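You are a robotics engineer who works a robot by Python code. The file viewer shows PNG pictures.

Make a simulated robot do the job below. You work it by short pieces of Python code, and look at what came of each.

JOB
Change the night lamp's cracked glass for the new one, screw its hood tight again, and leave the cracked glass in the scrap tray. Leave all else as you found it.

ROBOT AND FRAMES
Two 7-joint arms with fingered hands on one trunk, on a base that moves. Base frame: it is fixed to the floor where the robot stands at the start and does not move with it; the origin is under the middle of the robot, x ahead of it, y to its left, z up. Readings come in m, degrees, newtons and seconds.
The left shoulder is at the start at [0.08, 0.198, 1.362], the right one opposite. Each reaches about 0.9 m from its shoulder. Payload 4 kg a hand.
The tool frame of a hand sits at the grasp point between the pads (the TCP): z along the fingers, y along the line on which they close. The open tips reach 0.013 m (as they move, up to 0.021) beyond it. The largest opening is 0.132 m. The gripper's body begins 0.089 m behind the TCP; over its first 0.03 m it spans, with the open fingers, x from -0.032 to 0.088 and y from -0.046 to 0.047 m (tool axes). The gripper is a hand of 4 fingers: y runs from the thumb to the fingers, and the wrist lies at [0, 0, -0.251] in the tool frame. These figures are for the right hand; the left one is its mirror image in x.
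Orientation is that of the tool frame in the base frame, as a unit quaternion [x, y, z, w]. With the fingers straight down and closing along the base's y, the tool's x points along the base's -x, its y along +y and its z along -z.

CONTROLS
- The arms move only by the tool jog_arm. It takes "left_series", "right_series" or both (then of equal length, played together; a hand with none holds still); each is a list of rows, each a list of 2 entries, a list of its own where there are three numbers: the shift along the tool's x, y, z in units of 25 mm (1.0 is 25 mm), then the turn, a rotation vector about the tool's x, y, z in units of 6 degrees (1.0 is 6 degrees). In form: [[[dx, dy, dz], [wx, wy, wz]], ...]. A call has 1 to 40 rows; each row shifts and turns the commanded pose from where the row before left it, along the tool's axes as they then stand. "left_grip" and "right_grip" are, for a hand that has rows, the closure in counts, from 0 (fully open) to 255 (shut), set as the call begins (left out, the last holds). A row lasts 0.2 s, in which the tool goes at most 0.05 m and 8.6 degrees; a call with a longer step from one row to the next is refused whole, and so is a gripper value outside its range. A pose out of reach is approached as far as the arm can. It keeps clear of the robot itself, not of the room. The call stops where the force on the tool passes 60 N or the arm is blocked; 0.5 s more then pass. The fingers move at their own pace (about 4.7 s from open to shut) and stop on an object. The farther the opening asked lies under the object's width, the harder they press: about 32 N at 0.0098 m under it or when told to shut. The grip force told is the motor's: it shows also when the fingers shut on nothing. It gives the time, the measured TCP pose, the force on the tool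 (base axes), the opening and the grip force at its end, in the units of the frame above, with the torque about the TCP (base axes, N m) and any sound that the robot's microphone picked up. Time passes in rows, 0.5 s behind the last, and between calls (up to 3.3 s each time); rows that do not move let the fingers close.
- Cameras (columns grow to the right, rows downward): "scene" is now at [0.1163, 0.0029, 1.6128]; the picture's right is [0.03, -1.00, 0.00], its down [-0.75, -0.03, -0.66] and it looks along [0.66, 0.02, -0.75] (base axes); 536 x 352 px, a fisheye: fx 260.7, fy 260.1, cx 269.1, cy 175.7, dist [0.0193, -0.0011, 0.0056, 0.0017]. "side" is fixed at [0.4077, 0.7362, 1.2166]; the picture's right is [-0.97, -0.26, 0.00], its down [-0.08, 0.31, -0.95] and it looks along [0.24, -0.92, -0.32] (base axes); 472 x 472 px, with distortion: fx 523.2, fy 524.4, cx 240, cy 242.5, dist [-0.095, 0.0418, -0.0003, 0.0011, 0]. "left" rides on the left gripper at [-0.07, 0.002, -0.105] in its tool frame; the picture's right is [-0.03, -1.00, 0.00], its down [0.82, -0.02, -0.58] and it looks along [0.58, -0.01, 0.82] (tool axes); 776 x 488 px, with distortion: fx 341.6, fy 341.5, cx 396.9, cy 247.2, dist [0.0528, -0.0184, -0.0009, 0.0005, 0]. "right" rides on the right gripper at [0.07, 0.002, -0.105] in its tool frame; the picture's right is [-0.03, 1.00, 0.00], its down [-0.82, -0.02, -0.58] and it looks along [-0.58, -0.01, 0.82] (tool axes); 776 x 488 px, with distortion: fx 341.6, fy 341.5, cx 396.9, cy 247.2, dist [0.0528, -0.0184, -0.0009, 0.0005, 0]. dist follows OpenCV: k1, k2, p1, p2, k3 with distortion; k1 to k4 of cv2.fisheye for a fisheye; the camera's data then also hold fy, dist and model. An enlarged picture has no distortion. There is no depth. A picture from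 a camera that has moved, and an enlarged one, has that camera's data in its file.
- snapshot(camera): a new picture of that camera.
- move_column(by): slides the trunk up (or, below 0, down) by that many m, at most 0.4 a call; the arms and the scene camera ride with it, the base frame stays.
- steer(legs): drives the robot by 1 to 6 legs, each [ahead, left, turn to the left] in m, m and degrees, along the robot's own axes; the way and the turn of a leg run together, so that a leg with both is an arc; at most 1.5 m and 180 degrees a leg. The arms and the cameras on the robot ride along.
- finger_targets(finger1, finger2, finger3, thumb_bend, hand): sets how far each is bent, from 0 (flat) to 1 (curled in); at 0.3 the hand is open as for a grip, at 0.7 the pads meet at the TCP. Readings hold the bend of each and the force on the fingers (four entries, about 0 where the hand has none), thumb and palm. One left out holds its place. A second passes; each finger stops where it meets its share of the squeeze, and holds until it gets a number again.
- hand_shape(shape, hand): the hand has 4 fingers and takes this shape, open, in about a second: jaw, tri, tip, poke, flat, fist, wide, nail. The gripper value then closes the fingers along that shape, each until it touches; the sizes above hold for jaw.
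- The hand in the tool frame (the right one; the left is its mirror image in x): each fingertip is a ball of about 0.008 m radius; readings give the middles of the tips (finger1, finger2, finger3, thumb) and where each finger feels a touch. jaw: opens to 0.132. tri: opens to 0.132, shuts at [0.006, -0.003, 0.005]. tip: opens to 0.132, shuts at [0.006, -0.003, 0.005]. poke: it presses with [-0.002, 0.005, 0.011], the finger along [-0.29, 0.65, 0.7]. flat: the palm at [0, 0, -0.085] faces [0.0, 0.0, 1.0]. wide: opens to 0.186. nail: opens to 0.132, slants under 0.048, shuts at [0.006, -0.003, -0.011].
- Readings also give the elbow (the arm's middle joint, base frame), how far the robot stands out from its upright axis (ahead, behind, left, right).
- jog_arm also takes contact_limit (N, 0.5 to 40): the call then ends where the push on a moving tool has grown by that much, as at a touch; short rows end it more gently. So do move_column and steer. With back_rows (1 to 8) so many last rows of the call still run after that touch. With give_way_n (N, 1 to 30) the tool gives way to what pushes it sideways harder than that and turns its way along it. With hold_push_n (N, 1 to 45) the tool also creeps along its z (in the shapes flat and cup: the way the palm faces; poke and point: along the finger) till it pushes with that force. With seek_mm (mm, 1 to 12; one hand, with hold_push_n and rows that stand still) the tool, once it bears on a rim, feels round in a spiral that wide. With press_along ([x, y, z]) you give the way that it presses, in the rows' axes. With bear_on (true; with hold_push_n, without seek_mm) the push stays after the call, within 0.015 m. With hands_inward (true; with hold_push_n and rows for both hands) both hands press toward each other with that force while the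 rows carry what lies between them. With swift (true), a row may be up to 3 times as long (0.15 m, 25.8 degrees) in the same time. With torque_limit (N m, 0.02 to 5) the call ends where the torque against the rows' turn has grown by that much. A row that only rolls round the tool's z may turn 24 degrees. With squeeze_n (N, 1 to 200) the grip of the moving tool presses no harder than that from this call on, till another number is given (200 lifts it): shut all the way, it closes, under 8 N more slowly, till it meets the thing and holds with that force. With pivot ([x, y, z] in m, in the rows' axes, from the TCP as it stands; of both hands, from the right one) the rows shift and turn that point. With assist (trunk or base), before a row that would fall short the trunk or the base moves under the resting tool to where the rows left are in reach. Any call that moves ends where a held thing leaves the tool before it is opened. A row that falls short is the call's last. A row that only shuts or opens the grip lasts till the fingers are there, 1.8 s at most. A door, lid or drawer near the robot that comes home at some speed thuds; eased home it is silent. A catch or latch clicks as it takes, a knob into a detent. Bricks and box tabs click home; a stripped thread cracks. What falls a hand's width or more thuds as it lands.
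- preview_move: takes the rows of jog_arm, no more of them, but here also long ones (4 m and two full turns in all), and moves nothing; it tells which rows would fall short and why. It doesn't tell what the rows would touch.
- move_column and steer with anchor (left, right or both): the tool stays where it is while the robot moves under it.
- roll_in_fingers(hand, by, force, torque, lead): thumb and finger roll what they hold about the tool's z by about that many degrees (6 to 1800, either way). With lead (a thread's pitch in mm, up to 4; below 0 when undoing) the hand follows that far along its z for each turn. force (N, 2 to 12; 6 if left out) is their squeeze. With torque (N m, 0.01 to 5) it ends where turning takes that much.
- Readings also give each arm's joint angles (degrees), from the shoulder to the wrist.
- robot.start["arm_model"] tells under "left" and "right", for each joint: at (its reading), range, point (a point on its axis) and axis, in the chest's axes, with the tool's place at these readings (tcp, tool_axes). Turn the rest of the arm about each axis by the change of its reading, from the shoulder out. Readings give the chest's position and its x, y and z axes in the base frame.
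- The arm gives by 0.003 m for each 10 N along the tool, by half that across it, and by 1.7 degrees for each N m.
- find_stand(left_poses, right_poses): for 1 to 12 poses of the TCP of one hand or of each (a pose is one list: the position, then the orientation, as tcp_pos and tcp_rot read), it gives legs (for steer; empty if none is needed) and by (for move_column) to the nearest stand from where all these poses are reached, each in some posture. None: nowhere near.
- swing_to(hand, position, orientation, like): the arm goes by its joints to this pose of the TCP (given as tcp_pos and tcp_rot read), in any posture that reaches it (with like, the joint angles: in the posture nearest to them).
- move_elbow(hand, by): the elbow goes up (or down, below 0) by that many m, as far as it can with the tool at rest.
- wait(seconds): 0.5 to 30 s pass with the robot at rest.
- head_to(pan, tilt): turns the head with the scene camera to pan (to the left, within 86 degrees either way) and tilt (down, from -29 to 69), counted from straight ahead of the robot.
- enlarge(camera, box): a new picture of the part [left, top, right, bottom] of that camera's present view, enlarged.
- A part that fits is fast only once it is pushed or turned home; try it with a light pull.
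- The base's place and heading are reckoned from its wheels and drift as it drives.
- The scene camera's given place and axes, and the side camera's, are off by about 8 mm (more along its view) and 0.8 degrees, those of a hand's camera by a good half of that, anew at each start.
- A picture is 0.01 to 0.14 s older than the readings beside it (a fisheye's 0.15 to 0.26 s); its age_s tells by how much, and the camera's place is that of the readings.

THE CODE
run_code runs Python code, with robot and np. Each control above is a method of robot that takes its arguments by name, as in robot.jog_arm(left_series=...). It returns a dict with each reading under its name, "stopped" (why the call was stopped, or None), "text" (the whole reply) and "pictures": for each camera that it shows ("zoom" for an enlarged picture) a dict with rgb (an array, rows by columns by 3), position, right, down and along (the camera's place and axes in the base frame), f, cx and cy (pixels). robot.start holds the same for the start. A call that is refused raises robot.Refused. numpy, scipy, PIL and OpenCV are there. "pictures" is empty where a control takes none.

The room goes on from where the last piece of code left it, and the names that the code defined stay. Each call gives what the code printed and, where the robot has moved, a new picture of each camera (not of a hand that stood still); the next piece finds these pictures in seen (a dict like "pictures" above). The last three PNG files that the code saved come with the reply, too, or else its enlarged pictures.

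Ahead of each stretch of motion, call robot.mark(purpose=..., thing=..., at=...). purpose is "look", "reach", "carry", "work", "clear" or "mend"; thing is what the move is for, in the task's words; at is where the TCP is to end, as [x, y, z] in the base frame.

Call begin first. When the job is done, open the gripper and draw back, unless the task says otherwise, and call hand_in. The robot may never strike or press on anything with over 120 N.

Request:
begin()

```text
The code runs in /workdir/runs/start0.
t: 0.0
left_tcp_pos: [0.3565, 0.152, 0.9522]
left_tcp_rot: [0.0, 1.0, 0.0, -0.001]
left_contact_force: [1.1, -0.6, -0.8]
left_moment: [-0.01, 0.0, -0.03]
left_width: 0.1316
left_finger_force: 0.1
left_shape: jaw
left_bend: [0.3, 0.3, 0.3, 0.3]
left_finger forces: [0.0, 0.0, 0.0, 0.0, 0.1, 0.0]
left_fingertips: [[-0.0183, 0.0747, 0.0056], [0.0181, 0.074, 0.0048], [0.0182, -0.0744, 0.0053], [-0.0184, -0.0738, 0.0038]]
left_joint angles: [-9.3, -50.5, 79.4, 82.5, 122.2, 145.0, -138.5]
left_elbow: [0.0636, 0.2007, 1.1258]
right_tcp_pos: [0.3563, -0.1547, 1.0179]
right_tcp_rot: [0.0, 1.0, 0.0, 0.0]
right_contact_force: [0.2, 0.1, 0.8]
right_moment: [0.01, -0.02, -0.01]
right_width: 0.1319
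right_finger_force: 0.0
right_shape: jaw
right_bend: [0.3, 0.3, 0.3, 0.3]
right_finger forces: [0.0, 0.0, 0.0, 0.1, 0.1, 0.0]
right_fingertips: [[0.0182, 0.0745, 0.0057], [-0.018, 0.0738, 0.0052], [-0.0174, -0.0734, 0.0046], [0.0184, -0.0747, 0.0054]]
right_joint angles: [-8.8, -56.2, 94.3, 80.0, 105.8, 163.9, 24.6]
right_elbow: [0.0723, -0.2011, 1.1584]
trunk travel left (down, up): [-0.771, 0.069]
robot x, y, heading: [0.0009, -0.0009, -0.4]
stands out: [0.452, 0.275, 0.279, 0.279]
chest position: [0.001, -0.0006, 1.3619]
chest axes: [[1.0, 0.0, -0.0008], [0.0, 1.0, 0.0], [0.0008, 0.0, 1.0]]
head pan, tilt: [1.9, 48.7]
at 0 s; pictures: scene, right, left, side
```

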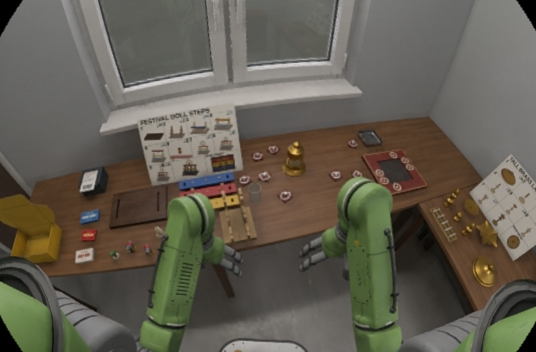

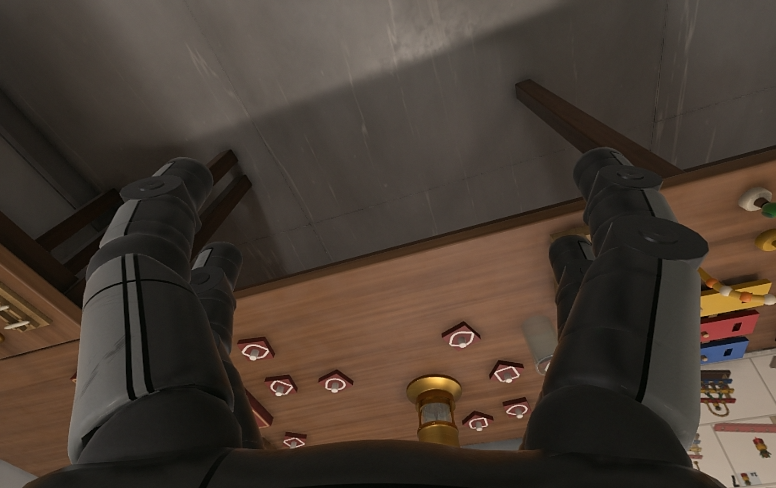

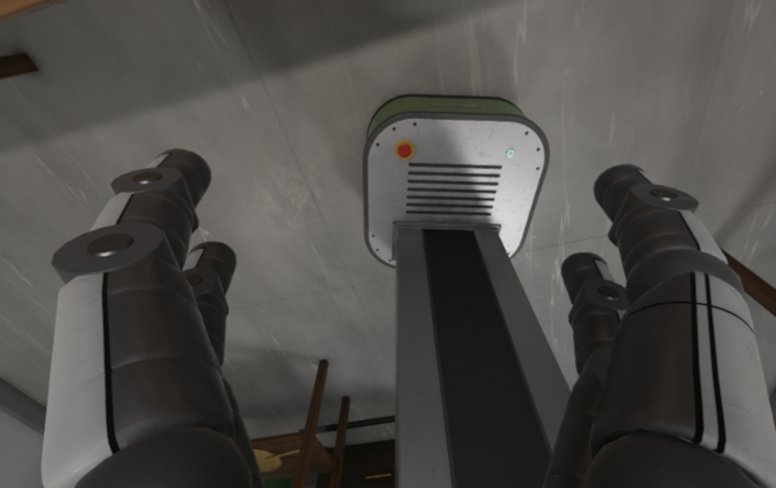

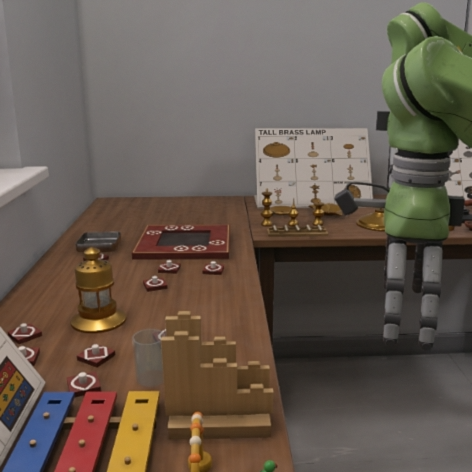

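```python
from PIL import Image
import json
def save(p,name):
    Image.fromarray(np.asarray(p['rgb']).astype(np.uint8)).save(name)
print(robot.start.keys())
for k,p in robot.start['pictures'].items():
    print(k,{a:b for a,b in p.items() if a!='rgb'})
print(robot.start['arm_model'])
Z={}
def zoom(cam,box,name):
    r=robot.enlarge(camera=cam,box=box)
    p=r['pictures']['zoom']; Z[name]=p; save(p,name+'.png')
    print(name,np.asarray(p['rgb']).shape,{a:b for a,b in p.items() if a!='rgb'})
    return p
zoom('side',[45,240,145,340],'s_lamp')
zoom('scene',[265,130,325,190],'c_lamp')
zoom('right',[385,360,485,460],'r_lamp')
```

```text
dict_keys(['stopped', 'text', 't', 'left_tcp_pos', 'left_tcp_rot', 'left_contact_force', 'left_moment', 'left_width', 'left_finger_force', 'left_shape', 'left_bend', 'left_finger forces', 'left_fingertips', 'left_joint angles', 'left_elbow', 'right_tcp_pos', 'right_tcp_rot', 'right_contact_force', 'right_moment', 'right_width', 'right_finger_force', 'right_shape', 'right_bend', 'right_finger forces', 'right_fingertips', 'right_joint angles', 'right_elbow', 'trunk travel left (down, up)', 'robot x, y, heading', 'stands out', 'chest position', 'chest axes', 'head pan, tilt', 'pictures', 'arm_model'])
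scene {'position': array([0.1163, 0.0029, 1.6128]), 'right': array([ 0.034 , -0.9994,  0.    ]), 'down': array([-0.7509, -0.0255, -0.66  ]), 'along': array([ 0.6596,  0.0225, -0.7513]), 'f': 260.7, 'cx': 269.1, 'cy': 175.7, 'fy': 260.1, 'dist': array([ 0.0193, -0.0011,  0.0056,  0.0017]), 'model': 'fisheye', 'age_s': 0.182}
right {'position': array([ 0.2847, -0.1529,  1.123 ]), 'right': array([0.0244, 0.9997, 0.0012]), 'down': array([ 0.8171, -0.0206,  0.5761]), 'along': array([ 0.576 , -0.013 , -0.8173]), 'f': 341.6, 'cx': 396.9, 'cy': 247.2, 'fy': 341.5, 'dist': array([ 0.0528, -0.0184, -0.0009,  0.0005,  0.    ]), 'model': 'radial', 'age_s': 0.043}
left {'position': array([0.4278, 0.1555, 1.0564]), 'right': array([ 0.0253, -0.9997,  0.0013]), 'down': array([-0.8149, -0.0199,  0.5792]), 'along': array([-0.579 , -0.0157, -0.8152]), 'f': 341.6, 'cx': 396.9, 'cy': 247.2, 'fy': 341.5, 'dist': array([ 0.0528, -0.0184, -0.0009,  0.0005,  0.    ]), 'model': 'radial', 'age_s': 0.045}
side {'position': array([0.4077, 0.7362, 1.2166]), 'right': array([-0.9668, -0.2554,  0.    ]), 'down': array([-0.0817,  0.3093, -0.9474]), 'along': array([ 0.242 , -0.916 , -0.3199]), 'f': 523.2, 'cx': 240.0, 'cy': 242.5, 'fy': 524.4, 'dist': array([-0.095 ,  0.0418, -0.0003,  0.0011,  0.    ]), 'model': 'radial', 'age_s': 0.071}
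{'left': {'at': [-9.34, -50.55, 79.4, 82.52, 122.21, 145.02, -138.45], 'range': [[-107.0, 107.0], [-66.0, 124.0], [-26.0, 95.0], [2.0, 147.0], [-164.0, 164.0], [-164.0, 164.0], [-172.0, 172.0]], 'point': [[0.0788, 0.1975, 0.1002], [0.0789, 0.1975, 0.0002], [-0.0489, 0.2186, -0.1066], [0.0623, 0.2003, -0.2362], [0.1649, 0.1834, -0.2341], [0.3555, 0.1521, -0.1584], [0.3556, 0.1521, -0.2284]], 'axis': [[-0.0008, 0.0, 1.0], [-0.1623, -0.9867, -0.0001], [-0.1623, -0.9867, -0.0001], [-0.1623, -0.9867, -0.0001], [-0.9186, 0.1512, -0.3651], [-0.6485, 0.5744, 0.4995], [-0.001, 0.0, 1.0]], 'slides': [False, False, False, False, False, False, False], 'tcp': [0.3558, 0.1521, -0.4097], 'tool_axes': [[-1.0, 0.0001, -0.001], [0.0001, 1.0, 0.0], [0.001, 0.0, -1.0]]}, 'right': {'at': [-8.77, -56.22, 94.27, 79.99, 105.82, 163.87, 24.59], 'range': [[-107.0, 107.0], [-66.0, 124.0], [-26.0, 95.0], [2.0, 147.0], [-164.0, 164.0], [-164.0, 164.0], [-172.0, 172.0]], 'point': [[0.0788, -0.1975, 0.1003], [0.0789, -0.1975, 0.0002], [-0.059, -0.2188, -0.0933], [0.0715, -0.1987, -0.2032], [0.1734, -0.183, -0.189], [0.3543, -0.1551, -0.0913], [0.3543, -0.1551, -0.1613]], 'axis': [[0.0008, 0.0, -1.0], [0.1524, -0.9883, 0.0001], [0.1524, -0.9883, 0.0001], [0.1524, -0.9883, 0.0001], [0.8719, 0.1345, 0.4709], [0.7879, 0.3603, -0.4994], [0.0009, 0.0, -1.0]], 'slides': [False, False, False, False, False, False, False], 'tcp': [0.3545, -0.1551, -0.3427], 'tool_axes': [[-1.0, 0.0, -0.0009], [0.0, 1.0, 0.0], [0.0009, 0.0, -1.0]]}}
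s_lamp (472, 472, 3) {'position': array([0.4077, 0.7362, 1.2166]), 'right': array([-0.9668, -0.2554,  0.    ]), 'down': array([-0.0817,  0.3093, -0.9474]), 'along': array([ 0.242 , -0.916 , -0.3199]), 'f': 2395.9, 'cx': 908.6, 'cy': 15.2, 'age_s': 0.071}
c_lamp (536, 536, 3) {'position': array([0.1163, 0.0029, 1.6128]), 'right': array([ 0.034 , -0.9994,  0.    ]), 'down': array([-0.7509, -0.0255, -0.66  ]), 'along': array([ 0.6596,  0.0225, -0.7513]), 'f': 1999.5, 'cx': 64.1, 'cy': 391.6, 'age_s': 0.182}
r_lamp (487, 776, 3) {'position': array([ 0.2847, -0.1529,  1.123 ]), 'right': array([0.0244, 0.9997, 0.0012]), 'down': array([ 0.8171, -0.0206,  0.5761]), 'along': array([ 0.576 , -0.013 , -0.8173]), 'f': 1705.6, 'cx': 199.4, 'cy': -558.9, 'age_s': 0.043}
at 0 s; pictures: s_lamp.png, c_lamp.png, r_lamp.png
```

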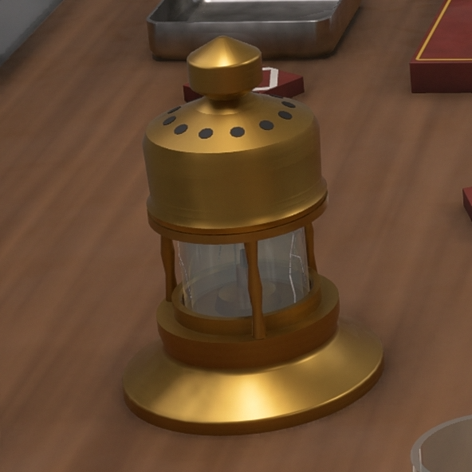

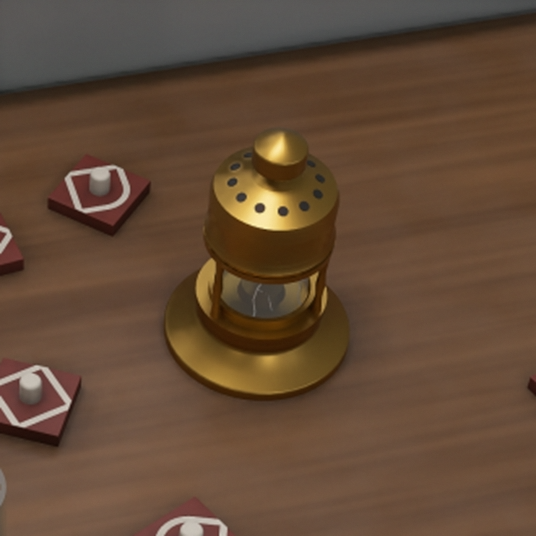

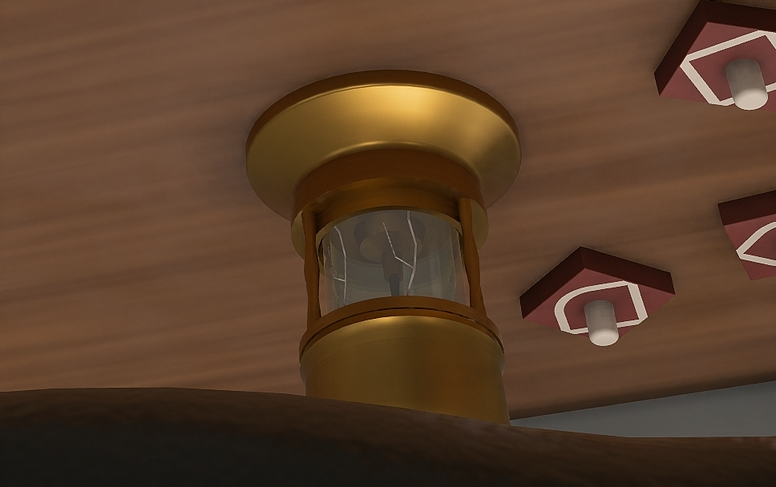

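```python
zoom('side',[110,315,190,395],'s_glass')
zoom('scene',[230,165,290,225],'c_glass')
zoom('right',[490,300,590,390],'r_glass')
```

```text
s_glass (472, 472, 3) {'position': array([0.4077, 0.7362, 1.2166]), 'right': array([-0.9668, -0.2554,  0.    ]), 'down': array([-0.0817,  0.3093, -0.9474]), 'along': array([ 0.242 , -0.916 , -0.3199]), 'f': 3019.0, 'cx': 761.5, 'cy': -418.8, 'age_s': 0.071}
c_glass (536, 536, 3) {'position': array([0.1163, 0.0029, 1.6128]), 'right': array([ 0.034 , -0.9994,  0.    ]), 'down': array([-0.7509, -0.0255, -0.66  ]), 'along': array([ 0.6596,  0.0225, -0.7513]), 'f': 1999.5, 'cx': 339.4, 'cy': 116.3, 'age_s': 0.182}
r_glass (487, 776, 3) {'position': array([ 0.2847, -0.1529,  1.123 ]), 'right': array([0.0244, 0.9997, 0.0012]), 'down': array([ 0.8171, -0.0206,  0.5761]), 'along': array([ 0.576 , -0.013 , -0.8173]), 'f': 1865.0, 'cx': -382.1, 'cy': -284.4, 'age_s': 0.043}
at 0 s; pictures: s_glass.png, c_glass.png, r_glass.png
```

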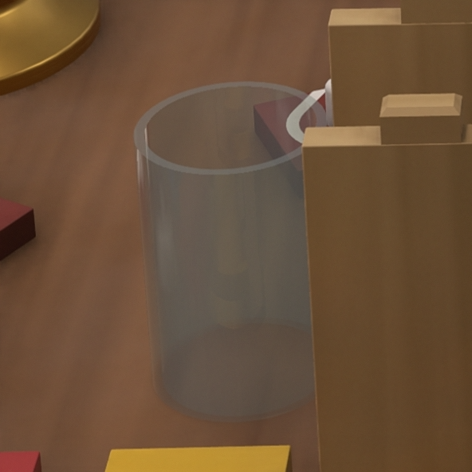

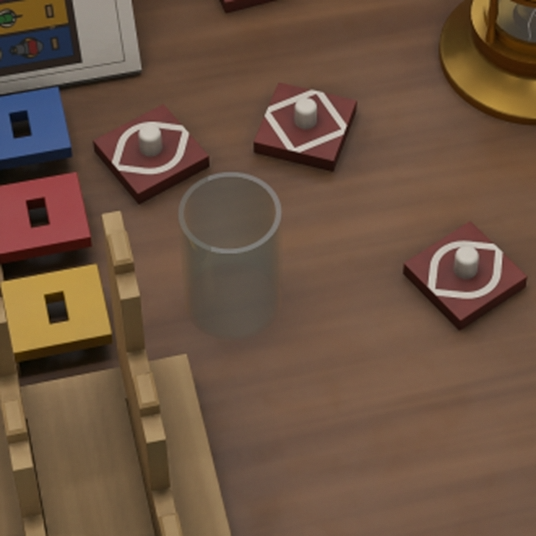

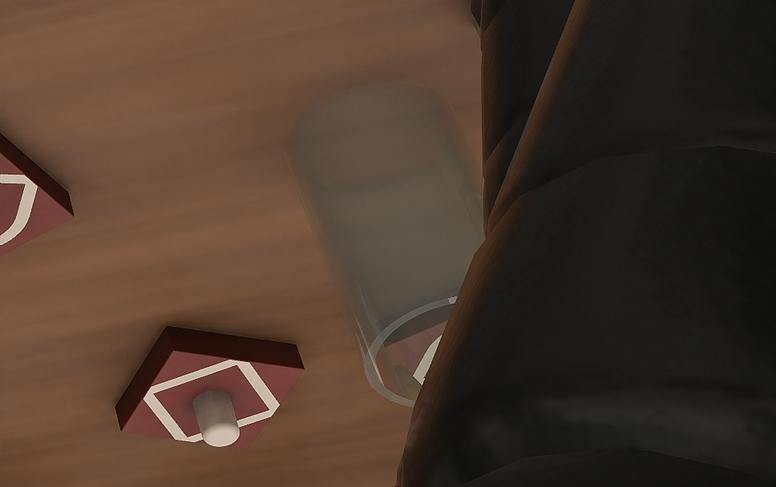

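```python
zoom('side',[60,205,140,285],'s_tray')
zoom('scene',[340,110,400,170],'c_tray')
zoom('scene',[200,90,420,270],'c_table')
```

```text
s_tray (472, 472, 3) {'position': array([0.4077, 0.7362, 1.2166]), 'right': array([-0.9668, -0.2554,  0.    ]), 'down': array([-0.0817,  0.3093, -0.9474]), 'along': array([ 0.242 , -0.916 , -0.3199]), 'f': 3012.8, 'cx': 1049.8, 'cy': 221.2, 'age_s': 0.071}
c_tray (536, 536, 3) {'position': array([0.1163, 0.0029, 1.6128]), 'right': array([ 0.034 , -0.9994,  0.    ]), 'down': array([-0.7509, -0.0255, -0.66  ]), 'along': array([ 0.6596,  0.0225, -0.7513]), 'f': 1912.6, 'cx': -532.5, 'cy': 557.7, 'age_s': 0.182}
c_table (536, 536, 3) {'position': array([0.1163, 0.0029, 1.6128]), 'right': array([ 0.034 , -0.9994,  0.    ]), 'down': array([-0.7509, -0.0255, -0.66  ]), 'along': array([ 0.6596,  0.0225, -0.7513]), 'f': 556.0, 'cx': 157.3, 'cy': 256.0, 'age_s': 0.182}
at 0 s; pictures: s_tray.png, c_tray.png, c_table.png
```

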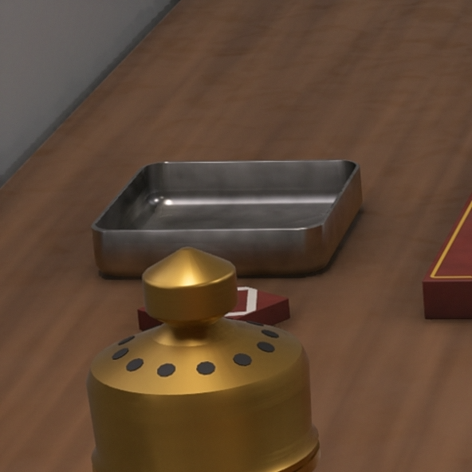

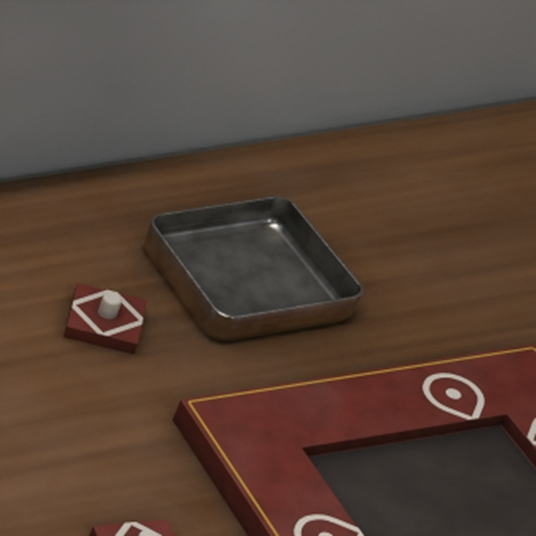

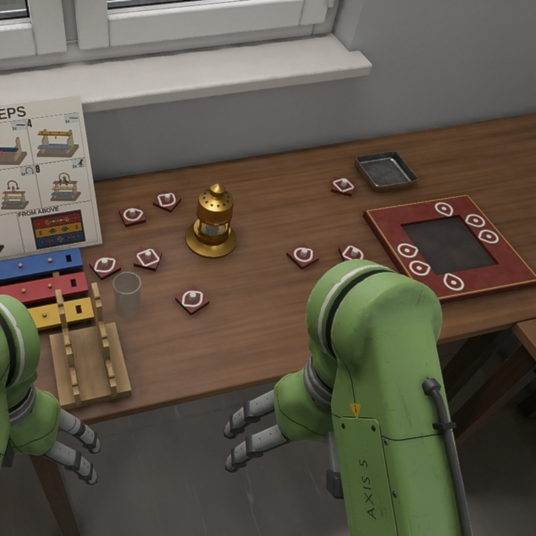

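```python
import cv2
from scipy.spatial.transform import Rotation as Rot
from scipy.optimize import least_squares
np.set_printoptions(precision=4,suppress=True,linewidth=150)
def ray(p,u,v):
    f=p['f']; fy=p.get('fy',f)
    if p.get('model') is None or 'dist' not in p:
        x=(u-p['cx'])/f; y=(v-p['cy'])/fy
    else:
        K=np.array([[f,0,p['cx']],[0,fy,p['cy']],[0,0,1]])
        pt=np.array([[[u,v]]],float)
        if p['model']=='fisheye': x,y=cv2.fisheye.undistortPoints(pt,K,np.array(p['dist'],float))[0,0]
        else: x,y=cv2.undistortPoints(pt,K,np.array(p['dist'],float))[0,0]
    d=x*np.array(p['right'])+y*np.array(p['down'])+np.array(p['along'])
    return np.array(p['position'],float),d/np.linalg.norm(d)
def proj(p,X):
    X=np.atleast_2d(np.array(X,float))-np.array(p['position'])
    c=np.stack([X@p['right'],X@p['down'],X@p['along']],1)
    f=p['f']; fy=p.get('fy',f)
    K=np.array([[f,0,p['cx']],[0,fy,p['cy']],[0,0,1]])
    if p.get('model') is None or 'dist' not in p:
        return np.stack([f*c[:,0]/c[:,2]+p['cx'],fy*c[:,1]/c[:,2]+p['cy']],1)
    if p['model']=='fisheye':
        return cv2.fisheye.projectPoints(c[:,None,:],np.zeros(3),np.zeros(3),K,np.array(p['dist'],float))[0][:,0]
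    return cv2.projectPoints(c,np.zeros(3),np.zeros(3),K,np.array(p['dist'],float))[0][:,0]
def tri(obs):
    A=np.zeros((3,3));b=np.zeros(3);rs=[]
    for p,u,v in obs:
        o,d=ray(p,u,v); M=np.eye(3)-np.outer(d,d); A+=M; b+=M@o; rs.append((o,M))
    X=np.linalg.solve(A,b)
    return X,[round(float(np.linalg.norm(M@(X-o))),4) for o,M in rs]
def onz(p,u,v,z):
    o,d=ray(p,u,v); return o+d*(z-o[2])/d[2]
print('apex',tri([(Z['s_lamp'],224,36),(Z['c_lamp'],281,131)]))
print('base',tri([(Z['s_lamp'],253,368),(Z['c_lamp'],257,320),(Z['r_lamp'],384,160)]))
print('glass top',tri([(Z['s_glass'],229,128),(Z['c_glass'],230,212)]))
print('peg A',tri([(Z['c_lamp'],100,175),(Z['r_lamp'],604,335)]))
print('peg B',tri([(Z['c_glass'],305,105),(Z['r_glass'],221,433)]))
print('tray c1',tri([(Z['s_tray'],96,228),(Z['c_tray'],153,215)]))
print('tray c2',tri([(Z['s_tray'],320,227),(Z['c_tray'],222,317)]))
print('tray c3',tri([(Z['s_tray'],358,162),(Z['c_tray'],361,292)]))
print('tray c4',tri([(Z['s_tray'],150,163),(Z['c_tray'],285,198)]))
zoom('side',[0,230,240,470],'s_wide')
zoom('right',[220,290,560,460],'r_wide')
zoom('scene',[225,125,365,225],'c_wide')
```

```text
apex (array([ 0.9194, -0.0857,  0.9009]), [0.0075, 0.0075])
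base (array([ 0.9247, -0.0903,  0.7393]), [0.0056, 0.0157, 0.0127])
glass top (array([0.7338, 0.0789, 0.8244]), [0.0068, 0.0068])
peg A (array([1.0974, 0.0155, 0.7107]), [0.0036, 0.0036])
peg B (array([0.9126, 0.0543, 0.7105]), [0.0046, 0.0046])
tray c1 (array([ 1.1828, -0.4375,  0.7679]), [0.0061, 0.0061])
tray c2 (array([ 1.0791, -0.4615,  0.7684]), [0.0047, 0.0047])
tray c3 (array([ 1.1102, -0.561 ,  0.7668]), [0.0041, 0.0041])
tray c4 (array([ 1.2113, -0.5359,  0.7657]), [0.0039, 0.0039])
s_wide (472, 472, 3) {'position': array([0.4077, 0.7362, 1.2166]), 'right': array([-0.9668, -0.2554,  0.    ]), 'down': array([-0.0817,  0.3093, -0.9474]), 'along': array([ 0.242 , -0.916 , -0.3199]), 'f': 992.6, 'cx': 471.9, 'cy': 24.9, 'age_s': 0.071}
r_wide (487, 776, 3) {'position': array([ 0.2847, -0.1529,  1.123 ]), 'right': array([0.0244, 0.9997, 0.0012]), 'down': array([ 0.8171, -0.0206,  0.5761]), 'along': array([ 0.576 , -0.013 , -0.8173]), 'f': 789.2, 'cx': 403.6, 'cy': -47.4, 'age_s': 0.043}
c_wide (536, 536, 3) {'position': array([0.1163, 0.0029, 1.6128]), 'right': array([ 0.034 , -0.9994,  0.    ]), 'down': array([-0.7509, -0.0255, -0.66  ]), 'along': array([ 0.6596,  0.0225, -0.7513]), 'f': 953.0, 'cx': 164.7, 'cy': 270.6, 'age_s': 0.182}
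at 0 s; pictures: s_wide.png, r_wide.png, c_wide.png
```

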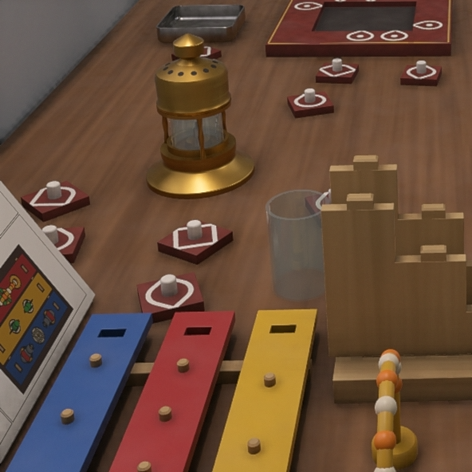

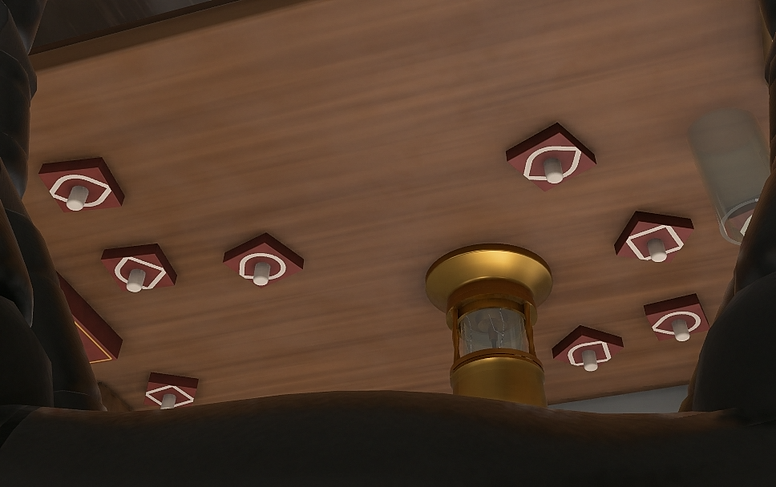

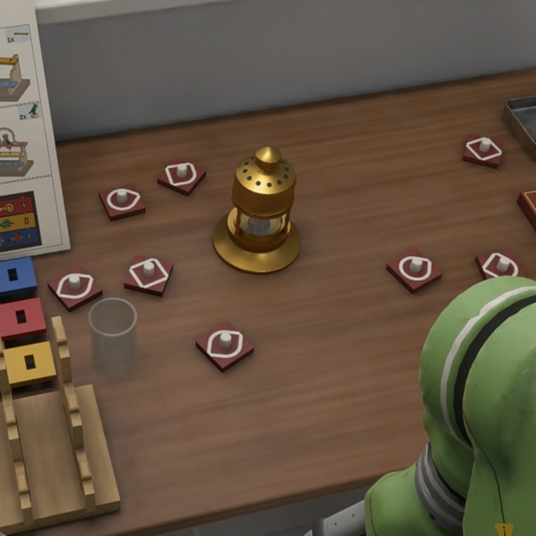

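```python
obs={
'A':[('c_wide',182,168),('r_wide',590,366),('s_wide',54,185)],
'A2':[('c_wide',121,193),('r_wide',682,336),('s_wide',49,229)],
'B':[('c_wide',148,265),('r_wide',659,256),('s_wide',194,224)],
'C':[('c_wide',74,280),('s_wide',168,278)],
'D':[('c_wide',225,337),('r_wide',555,177)],
'E':[('c_wide',416,261),('r_wide',260,280),('s_wide',310,91)],
'F':[('c_wide',503,261),('r_wide',134,287),('s_wide',338,60)],
'G':[('r_wide',75,204),('s_wide',422,62)],
'H':[('c_wide',485,142)],
'apex':[('s_lamp',224,36),('c_lamp',281,131)],
'gtop':[('s_glass',229,128),('c_glass',230,212)],
't1':[('s_tray',96,228),('c_tray',153,215)],
't2':[('s_tray',320,227),('c_tray',222,317)],
't3':[('s_tray',358,162),('c_tray',361,292)],
't4':[('s_tray',150,163),('c_tray',285,198)],
'stepR':[('s_wide',365,158),('c_glass',119,240)],
}
def corr(p,e):
    q=dict(p); M=np.stack([p['right'],p['down'],p['along']],1)
    M2=M@Rot.from_rotvec(e[3:]).as_matrix()
    q['position']=np.array(p['position'])+M@e[:3]; q['right'],q['down'],q['along']=M2.T
    return q
names=list(obs); pegs=['A','A2','B','C','D','E','F','G','H']
X0=np.array([onz(Z[obs[n][0][0]],*obs[n][0][1:],0.77) for n in names])
ci={'c':0,'s':1,'r':2}
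def res(x):
    E=x[:18].reshape(3,6); zp=x[18]; X=x[19:].reshape(-1,3); r=[]
    for i,n in enumerate(names):
        for im,u,v in obs[n]:
            p=corr(Z[im],E[ci[im[0]]]); r+=list((proj(p,X[i])[0]-[u,v])/p['f']/0.001)
        if n in pegs: r.append((X[i,2]-zp)/0.0003)
    for k,s in enumerate([1,1,0.6]):
        r+=list(E[k,:3]/(np.array([0.004,0.004,0.007])*s))+list(E[k,3:]/(np.radians(0.5)*s))
    return np.array(r)
sol=least_squares(res,np.r_[np.zeros(18),0.77,X0.ravel()])
E=sol.x[:18].reshape(3,6); print(sol.cost,E[:,:3],np.degrees(E[:,3:]),sol.x[18])
P=dict(zip(names,sol.x[19:].reshape(-1,3)))
for n in P: print(n,P[n])
```

```text
12.052921900440698 [[ 0.0023  0.0058  0.0003]
 [-0.0015  0.0005 -0.0035]
 [ 0.0004  0.0017 -0.0017]] [[-0.6645  0.4048 -0.6411]
 [-0.0767  0.3547  0.0301]
 [-0.4288  0.167   0.0881]] 0.7589854867793978
A [1.0179 0.0024 0.7589]
A2 [0.9683 0.0774 0.759 ]
B [0.8478 0.0373 0.759 ]
C [0.8233 0.1216 0.7591]
D [ 0.7482 -0.0533  0.759 ]
E [ 0.8712 -0.2813  0.7589]
F [ 0.8771 -0.3855  0.759 ]
G [ 0.769 -0.405  0.759]
H [ 1.0886 -0.4021  0.759 ]
apex [ 0.9151 -0.094   0.8915]
gtop [0.73   0.0689 0.8121]
t1 [ 1.1781 -0.448   0.7586]
t2 [ 1.0747 -0.4731  0.7592]
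t3 [ 1.1056 -0.5729  0.7582]
t4 [ 1.2063 -0.5466  0.7569]
stepR [0.6528 0.1113 0.8856]
at 0 s; pictures: none, as the robot has not moved
```

```python
ZC={k:corr(p,E[ci[k[0]]]) for k,p in Z.items()}
def sil(p,u,v,c):
    # closest approach of ray to vertical axis at c : radius, height
    o,d=ray(p,u,v); t=((np.array(c[:2])-o[:2])@d[:2])/(d[:2]@d[:2]); X=o+t*d
    return round(float(np.cross(np.r_[d[:2]/np.linalg.norm(d[:2]),0],np.r_[X[:2]-c[:2],0])[2]),4),round(float(X[2]),4)
L=P['apex']
for nm,pts in {'base':[(123,385),(384,352)],'drum':[(157,316),(339,297)],'hoodrim':[(147,205),(328,187)],'hoodtop':[(143,141),(319,127)],'knobtop':[(186,58),(261,55)],'knobbot':[(189,86),(263,80)],'glass':[(180,278),(309,266)],'ring':[(148,218),(327,200)]}.items():
    print(nm,[sil(ZC['s_lamp'],u,v,L) for u,v in pts])
G=P['gtop']
print('glass',[sil(ZC['s_glass'],u,v,G) for u,v in [(135,135),(160,380)]],[sil(ZC['c_glass'],u,v,G) for u,v in [(179,212),(281,212),(187,300),(280,300)]])
zt=0.735
print('glass bottom',onz(ZC['s_glass'],248,372,zt),onz(ZC['s_glass'],248,420,zt))
print('table front edge',onz(ZC['c_wide'],100,535,zt),onz(ZC['c_wide'],375,472,zt),onz(ZC['c_table'],450,342,zt))
print('wall',onz(ZC['c_wide'],60,142,zt),onz(ZC['c_wide'],535,70,zt))
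sc=corr(robot.start['pictures']['scene'],E[0]); sd=corr(robot.start['pictures']['side'],E[1])
print('sill corner',tri([(ZC['c_table'],371,64),(sd,47,167)]))
print('table leg',onz(sc,231,296,0), 'side table corner',onz(sc,419,203,zt),onz(sc,478,312,zt))
print('steps base',onz(ZC['c_wide'],91,386,zt+.02),onz(ZC['c_wide'],120,499,zt+.02))
zoom('side',[0,120,120,240],'s_sill')
zoom('scene',[130,90,260,200],'c_card')
zoom('scene',[410,140,536,300],'c_right')
```

```text
base [(0.0544, 0.7401), (-0.0549, 0.7399)]
drum [(0.0377, 0.7694), (-0.0378, 0.768)]
hoodrim [(0.0369, 0.8204), (-0.037, 0.8196)]
hoodtop [(0.0357, 0.8489), (-0.0353, 0.8472)]
knobtop [(0.0154, 0.883), (-0.0144, 0.8813)]
knobbot [(0.0154, 0.8707), (-0.0143, 0.8702)]
glass [(0.0268, 0.7853), (-0.0263, 0.7839)]
ring [(0.037, 0.8145), (-0.0361, 0.8137)]
glass [(0.0252, 0.8133), (0.0233, 0.7362)] [(0.0256, 0.815), (-0.0256, 0.8109), (0.0251, 0.7389), (-0.0243, 0.7344)]
glass bottom [0.7294 0.0681 0.735 ] [0.7201 0.0895 0.735 ]
table front edge [0.5194 0.0679 0.735 ] [ 0.6004 -0.208   0.735 ] [ 0.6796 -0.5288  0.735 ]
wall [1.0859 0.1691 0.735 ] [ 1.2814 -0.5171  0.735 ]
sill corner (array([ 1.2298, -0.4289,  0.9709]), [0.0003, 0.0003])
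table leg [0.5064 0.2292 0.    ] side table corner [ 0.7313 -0.6693  0.735 ] [ 0.2037 -0.8179  0.735 ]
steps base [0.6786 0.0899 0.755 ] [0.5484 0.0499 0.755 ]
s_sill (472, 472, 3) {'position': array([0.4077, 0.7362, 1.2166]), 'right': array([-0.9668, -0.2554,  0.    ]), 'down': array([-0.0817,  0.3093, -0.9474]), 'along': array([ 0.242 , -0.916 , -0.3199]), 'f': 1969.8, 'cx': 926.4, 'cy': 476.2, 'age_s': 0.071}
c_card (536, 536, 3) {'position': array([0.1163, 0.0029, 1.6128]), 'right': array([ 0.034 , -0.9994,  0.    ]), 'down': array([-0.7509, -0.0255, -0.66  ]), 'along': array([ 0.6596,  0.0225, -0.7513]), 'f': 931.2, 'cx': 568.5, 'cy': 395.3, 'age_s': 0.182}
c_right (536, 536, 3) {'position': array([0.1163, 0.0029, 1.6128]), 'right': array([ 0.034 , -0.9994,  0.    ]), 'down': array([-0.7509, -0.0255, -0.66  ]), 'along': array([ 0.6596,  0.0225, -0.7513]), 'f': 467.4, 'cx': -280.6, 'cy': 126.4, 'age_s': 0.182}
at 0 s; pictures: s_sill.png, c_card.png, c_right.png
```

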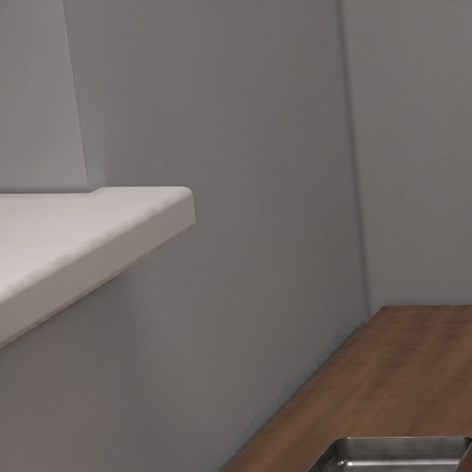

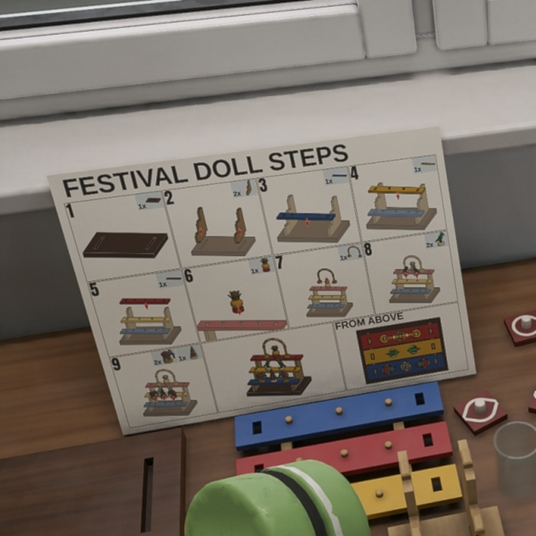

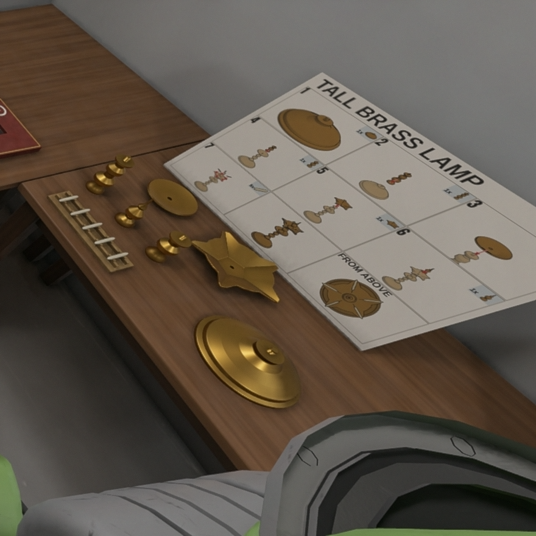

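```python
lf=robot.start['pictures']['left']
for z in (0.2,0.25,0.3,0.35):
    print(z,'base front',onz(lf,455,112,z),'sides',onz(lf,364,180,z),onz(lf,547,170,z),'col',onz(lf,397,224,z),onz(lf,497,228,z))
rt=corr(robot.start['pictures']['right'],E[2])
print('legs',onz(rt,522,90,0),onz(rt,232,156,0),onz(rt,247,181,0))
zoom('side',[300,130,472,360],'s_hand')
zoom('scene',[285,215,355,285],'c_hand')
zoom('side',[300,0,472,180],'s_wrist')
```

```text
0.2 base front [0.2179 0.0107 0.2   ] sides [0.0392 0.2332 0.2   ] [ 0.0774 -0.2483  0.2   ] col [-0.097   0.1408  0.2   ] [-0.104  -0.1539  0.2   ]
0.25 base front [0.2301 0.0191 0.25  ] sides [0.0619 0.2286 0.25  ] [ 0.0978 -0.2247  0.25  ] col [-0.0664  0.1417  0.25  ] [-0.073  -0.1358  0.25  ]
0.3 base front [0.2424 0.0276 0.3   ] sides [0.0846 0.2241 0.3   ] [ 0.1183 -0.2012  0.3   ] col [-0.0357  0.1425  0.3   ] [-0.0419 -0.1178  0.3   ]
0.35 base front [0.2546 0.0361 0.35  ] sides [0.1072 0.2196 0.35  ] [ 0.1387 -0.1776  0.35  ] col [-0.0051  0.1434  0.35  ] [-0.0109 -0.0997  0.35  ]
legs [0.5187 0.224  0.    ] [ 0.7   -0.711  0.   ] [ 0.7906 -0.6872  0.    ]
s_hand (472, 472, 3) {'position': array([0.4077, 0.7362, 1.2166]), 'right': array([-0.9668, -0.2554,  0.    ]), 'down': array([-0.0817,  0.3093, -0.9474]), 'along': array([ 0.242 , -0.916 , -0.3199]), 'f': 1054.0, 'cx': -33.6, 'cy': 230.6, 'age_s': 0.071}
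c_hand (536, 536, 3) {'position': array([0.1163, 0.0029, 1.6128]), 'right': array([ 0.034 , -0.9994,  0.    ]), 'down': array([-0.7509, -0.0255, -0.66  ]), 'along': array([ 0.6596,  0.0225, -0.7513]), 'f': 1731.9, 'cx': -99.4, 'cy': -264.4, 'age_s': 0.182}
s_wrist (472, 472, 3) {'position': array([0.4077, 0.7362, 1.2166]), 'right': array([-0.9668, -0.2554,  0.    ]), 'down': array([-0.0817,  0.3093, -0.9474]), 'along': array([ 0.242 , -0.916 , -0.3199]), 'f': 1317.1, 'cx': -141.1, 'cy': 629.1, 'age_s': 0.071}
at 0 s; pictures: s_hand.png, c_hand.png, s_wrist.png
```

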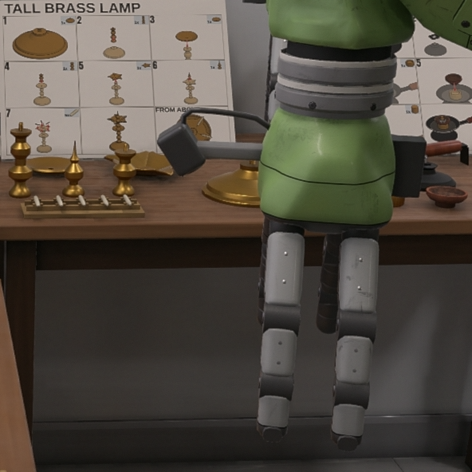

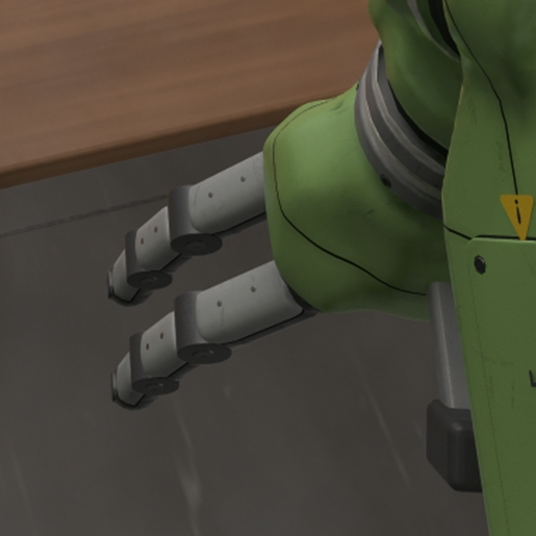

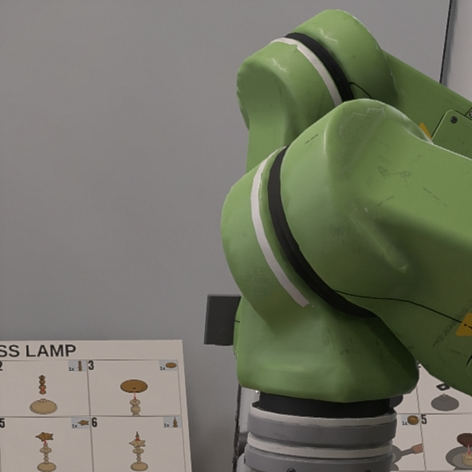

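```python
S=dict(robot.start)
def upd(r):
    for k,v in r.items():
        if k!='pictures': S[k]=v
    return r
def pose(h): return np.array(S[h+'_tcp_pos'],float),Rot.from_quat(S[h+'_tcp_rot'])
def Rdown(az):   # tool z down, tool x at azimuth az
    a=np.radians(az); x=np.array([np.cos(a),np.sin(a),0]); z=np.array([0,0,-1.]); return Rot.from_matrix(np.stack([x,np.cross(z,x),z],1))
def Rside(az,al):  # left hand, camera up, fingers toward az, al below level
    a=np.radians(az); t=np.radians(al); z=np.array([np.cos(a)*np.cos(t),np.sin(a)*np.cos(t),-np.sin(t)]); y=np.array([-np.sin(a),np.cos(a),0]); return Rot.from_matrix(np.stack([np.cross(y,z),y,z],1))
def rows_of(p0,R0,poses):
    rows=[]
    for p,R in poses:
        rows.append([[float(v) for v in R0.inv().apply(np.array(p)-p0)/0.025],[float(v) for v in np.degrees((R0.inv()*R).as_rotvec())/6]]); p0,R0=np.array(p),R
    return rows
nrm=np.array([0.966,0.26,0]); lat=np.array([-0.26,0.966,0]); e0=np.array([0.6,-0.208,0])
T=np.mean([P[k] for k in('t1','t2','t3','t4')],0)
def virt(p,R,b,hd,dz=0):
    Q=Rot.from_euler('z',-hd,degrees=True); return Q.apply(np.array(p)-b)-[0,0,dz],Q*R
def pl(p,R): return [float(v) for v in np.r_[p,R.as_quat()]]
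LP=[([0.905,-0.095,0.782],Rside(8,10)),([0.83,-0.106,0.81],Rside(8,10))]
RP=[([L[0],L[1],0.84],Rdown(195)),([L[0],L[1],0.95],Rdown(195)),([T[0],T[1],0.812],Rdown(195)),([T[0],T[1],0.88],Rdown(195)),([G[0],G[1],0.81],Rdown(290)),([G[0],G[1],0.94],Rdown(290))]
r=robot.find_stand(left_poses=[pl(*q) for q in LP],right_poses=[pl(*q) for q in RP]); print(r['text'])
for hd in (0,15):
  for dep in (-0.12,-0.17):
    for la in (-0.03,0.03,0.09):
        b=e0+dep*nrm+la*lat
        r=robot.find_stand(left_poses=[pl(*virt(*q,b,hd)) for q in LP],right_poses=[pl(*virt(*q,b,hd)) for q in RP])
        print(hd,dep,la,b[:2],r.get('legs'),r.get('by'))
```

```text
legs: [[0.45, -0.375, 0.0], [0.0, 0.0, 60.0]]
by: -0.1
0 -0.12 -0.03 [ 0.4919 -0.2682] [[0.0, -0.15, 0.0], [0.0, 0.0, 60.0]] -0.1
0 -0.12 0.03 [ 0.4763 -0.2102] [[0.075, -0.225, 0.0], [0.0, 0.0, 60.0]] -0.1
0 -0.12 0.09 [ 0.4607 -0.1523] [[0.0, -0.225, 0.0], [0.0, 0.0, 60.0]] -0.1
0 -0.17 -0.03 [ 0.4436 -0.2812] [[0.075, -0.15, 0.0], [0.0, 0.0, 60.0]] -0.1
0 -0.17 0.03 [ 0.428  -0.2232] [[0.15, -0.225, 0.0], [0.0, 0.0, 60.0]] -0.1
0 -0.17 0.09 [ 0.4124 -0.1653] [[0.075, -0.225, 0.0], [0.0, 0.0, 60.0]] -0.1
15 -0.12 -0.03 [ 0.4919 -0.2682] [[-0.075, -0.075, 0.0], [0.0, 0.0, 30.0]] -0.1
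15 -0.12 0.03 [ 0.4763 -0.2102] [[-0.075, -0.075, 0.0], [0.0, 0.0, 30.0]] -0.1
15 -0.12 0.09 [ 0.4607 -0.1523] None None
15 -0.17 -0.03 [ 0.4436 -0.2812] [[0.0, -0.075, 0.0], [0.0, 0.0, 30.0]] -0.1
15 -0.17 0.03 [ 0.428  -0.2232] [[0.0, -0.075, 0.0], [0.0, 0.0, 30.0]] -0.1
15 -0.17 0.09 [ 0.4124 -0.1653] [[0.0, -0.15, 0.0], [0.0, 0.0, 30.0]] -0.1
at 0 s; pictures: scene, side
```

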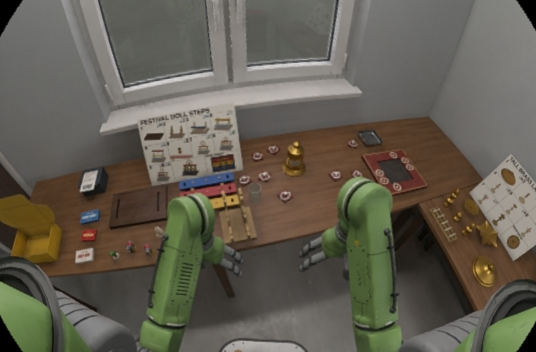

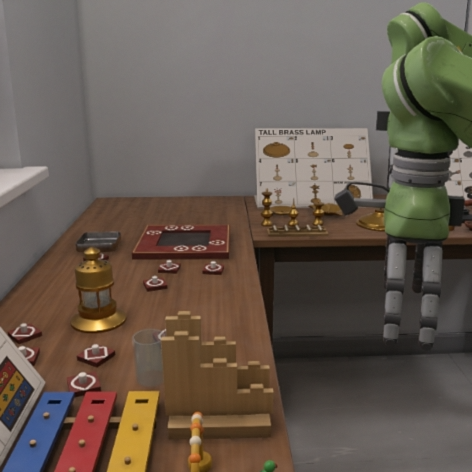

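```python
import time
def ok(h,q,b,hd,dz=0):
    r=robot.find_stand(**{h+'_poses':[pl(*virt(*q,b,hd,dz))]}); return r.get('legs'),r.get('by')
b=e0-0.17*nrm-0.03*lat; hd=15
t0=time.time()
for dz in (0,-0.1):
    print('dz',dz)
    for q in LP: print('L',q[0],ok('left',q,b,hd,dz))
    for q in RP: print('R',np.array(q[0]),ok('right',q,b,hd,dz))
print(time.time()-t0)
for q in (RP[2],RP[4]):
    r=robot.preview_move(right_series=rows_of(*pose('right'),[virt(*RP[1],b,hd,-.1),virt(*q,b,hd,-0.1)])); print(r['text']); 
r=robot.preview_move(left_series=rows_of(*pose('left'),[virt(*LP[1],b,hd,-.1),virt(*LP[0],b,hd,-0.1)])); print(r)
```

```text
dz 0
L [0.905, -0.095, 0.782] ([], -0.1)
L [0.83, -0.106, 0.81] ([], -0.1)
R [ 0.9151 -0.094   0.84  ] ([[0.075, 0.0, 0.0]], 0.0)
R [ 0.9151 -0.094   0.95  ] ([], 0.0)
R [ 1.1412 -0.5102  0.812 ] ([[0.075, -0.075, 0.0]], -0.1)
R [ 1.1412 -0.5102  0.88  ] ([[0.075, 0.0, 0.0]], -0.1)
R [0.73   0.0689 0.81  ] ([[0.15, 0.15, 0.0]], 0.0)
R [0.73   0.0689 0.94  ] ([[-0.075, 0.15, 0.0]], 0.0)
dz -0.1
L [0.905, -0.095, 0.782] ([], 0.0)
L [0.83, -0.106, 0.81] ([], 0.0)
R [ 0.9151 -0.094   0.84  ] ([], -0.1)
R [ 0.9151 -0.094   0.95  ] ([], 0.0)
R [ 1.1412 -0.5102  0.812 ] ([[0.075, -0.075, 0.0]], 0.0)
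R [ 1.1412 -0.5102  0.88  ] ([[0.075, 0.0, 0.0]], 0.0)
R [0.73   0.0689 0.81  ] ([[-0.075, 0.15, 0.0]], 0.0)
R [0.73   0.0689 0.94  ] ([[0.075, 0.0, 0.0]], -0.1)
2.3823893070220947
every row is in reach
right fingertips at the last pose, as now bent (base frame): [[0.596, -0.328, 0.908], [0.632, -0.328, 0.908], [0.632, -0.476, 0.908], [0.596, -0.476, 0.908]]
right hand would fall short: row 2 (row 2: the arm would meet the other arm; short by 0.189 m and 63.0 degrees; the last pose is in reach with the trunk moved by -0.25 m; with assist the robot looks for a place from which the rows are in reach)
right fingertips at the last pose, as now bent (base frame): [[0.294, 0.239, 0.906], [0.291, 0.275, 0.906], [0.438, 0.288, 0.906], [0.442, 0.252, 0.906]]
{'stopped': None, 'text': 'every row is in reach\nleft fingertips at the last pose, as now bent (base frame): [[0.511, 0.133, 0.899], [0.505, 0.134, 0.863], [0.487, -0.013, 0.863], [0.493, -0.014, 0.899]]', 'every row is in reach': '', 'left fingertips at the last pose, as now bent (base frame)': [[0.511, 0.133, 0.899], [0.505, 0.134, 0.863], [0.487, -0.013, 0.863], [0.493, -0.014, 0.899]], 'pictures': {}}
at 0 s; pictures: scene, side
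```

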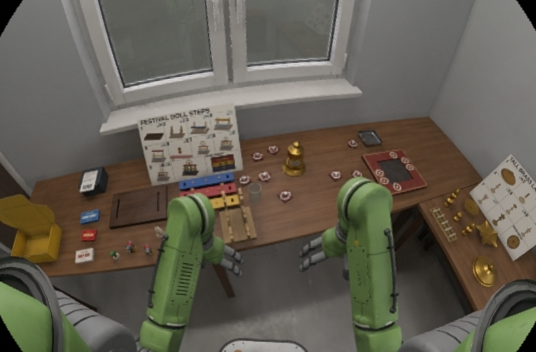

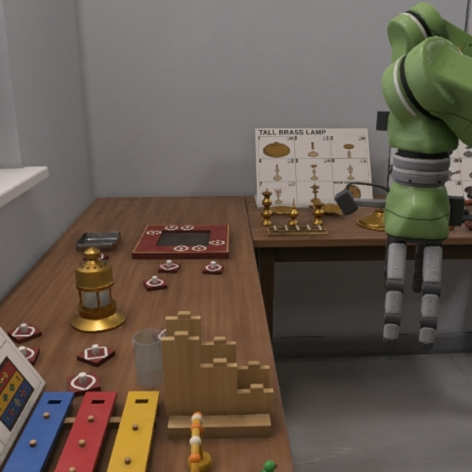

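```python
AM=robot.start['arm_model']
def fk(h,q):
    m=AM[h]; Rr=Rot.identity(); t=np.zeros(3); pts=[]
    for i in range(7):
        p=np.array(m['point'][i]); pts.append(Rr.apply(p)+t)
        Q=Rot.from_rotvec(np.array(m['axis'][i])/np.linalg.norm(m['axis'][i])*np.radians(q[i]-m['at'][i]))
        t=t+Rr.apply(p-Q.apply(p)); Rr=Rr*Q
    return Rr.apply(m['tcp'])+t, Rr*Rot.from_matrix(np.array(m['tool_axes']).T), np.array(pts)
def seqtest(b,hd,dz,laz=8,verbose=False):
    a=np.radians(laz); u=np.array([np.cos(a),np.sin(a),0])
    Lh=(np.r_[L[:2],0.782]-0.01*u,Rside(laz,10)); Lp=(np.r_[L[:2],0.81]-0.1*u,Rside(laz,10))
    seq=[(Lp,([L[0]-0.03,L[1]-0.05,1.0],Rdown(270))),(Lh,([L[0],L[1],0.95],Rdown(350))),(Lh,([L[0],L[1],0.845],Rdown(350))),(Lh,([L[0],L[1],0.845],Rdown(90))),(Lh,([L[0],L[1],0.845],Rdown(195))),(Lh,([L[0],L[1],0.95],Rdown(195))),(Lh,RP[3]),(Lh,RP[2]),(Lh,([T[0]-0.05,T[1]+0.03,0.93],Rdown(195))),(Lh,([0.88,-0.1,0.98],Rdown(260))),(Lh,RP[5]),(Lh,RP[4])]
    r=robot.preview_move(left_series=rows_of(*pose('left'),[virt(*s[0],b,hd,dz) for s in seq]),right_series=rows_of(*pose('right'),[virt(*s[1],b,hd,dz) for s in seq]))
    return [l for l in r['text'].split('\n') if 'fingertips' not in l]
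for hd,dep,la,dz in [(15,-0.17,-0.03,-0.1),(15,-0.17,0.0,-0.18),(25,-0.2,0.0,-0.15),(30,-0.22,-0.03,-0.15),(20,-0.2,0.0,-0.2),(35,-0.22,-0.06,-0.12)]:
    b=e0+dep*nrm+la*lat
    t0=time.time()
    try: print(hd,dep,la,dz,seqtest(b,hd,dz),round(time.time()-t0,1))
    except robot.Refused as e: print(e)
```

```text
15 -0.17 -0.03 -0.1 ['right hand would fall short: row 1, 2, 5, 6, 7, 8, 9, 10, 11 (row 1: joint 3, 6 at its end (1 is at the shoulder); short by 0.208 m and 72.0 degrees; the last pose is in reach with the trunk moved by -0.25 m; with assist the robot looks for a place from which the rows are in reach)'] 1.0
15 -0.17 0.0 -0.18 ['right hand would fall short: row 1, 2, 3, 4, 5, 6, 7, 8, 9, 10, 11 (row 1: joint 3, 6 at its end (1 is at the shoulder); short by 0.236 m and 74.0 degrees; no clear posture reaches the last pose from here; it does with the base -0.1 m ahead and 0.0 to the left and the trunk moved by -0.15; with assist the robot looks for a place from which the rows are in reach)'] 1.2
25 -0.2 0.0 -0.15 ['right hand would fall short: row 1, 2, 4, 5, 6, 7, 8, 9, 10, 11 (row 1: joint 3, 6 at its end (1 is at the shoulder); short by 0.187 m and 62.0 degrees; no clear posture reaches the last pose from here; it does with the base 0.0 m ahead and 0.1 to the left; it does with the tool turned by [1.0, 15.0, 0.0] degrees about the base axes; with assist the robot looks for a place from which the rows are in reach)'] 1.2
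30 -0.22 -0.03 -0.15 ['right hand would fall short: row 1, 2, 4, 5, 6, 7, 8, 9, 10, 11 (row 1: joint 3, 6 at its end (1 is at the shoulder); short by 0.193 m and 58.0 degrees; another posture of the arm reaches the last pose; with assist the robot looks for a place from which the rows are in reach)'] 1.1
20 -0.2 0.0 -0.2 ['right hand would fall short: row 1, 2, 3, 4, 5, 6, 7, 8, 9, 10, 11 (row 1: joint 3, 6 at its end (1 is at the shoulder); short by 0.242 m and 68.0 degrees; no clear posture reaches the last pose from here; it does with the base -0.071 m ahead and 0.071 to the left; it does with the tool turned by [21.0, 21.0, 0.0] degrees about the base axes; with assist the robot looks for a place from which the rows are in reach)'] 1.3
35 -0.22 -0.06 -0.12 ['right hand would fall short: row 1, 2, 5, 6, 7, 8, 9, 10, 11 (row 1: joint 3, 6 at its end (1 is at the shoulder); short by 0.168 m and 53.0 degrees; another posture of the arm reaches the last pose; with assist the robot looks for a place from which the rows are in reach)'] 1.0
at 0 s; pictures: scene, side
```

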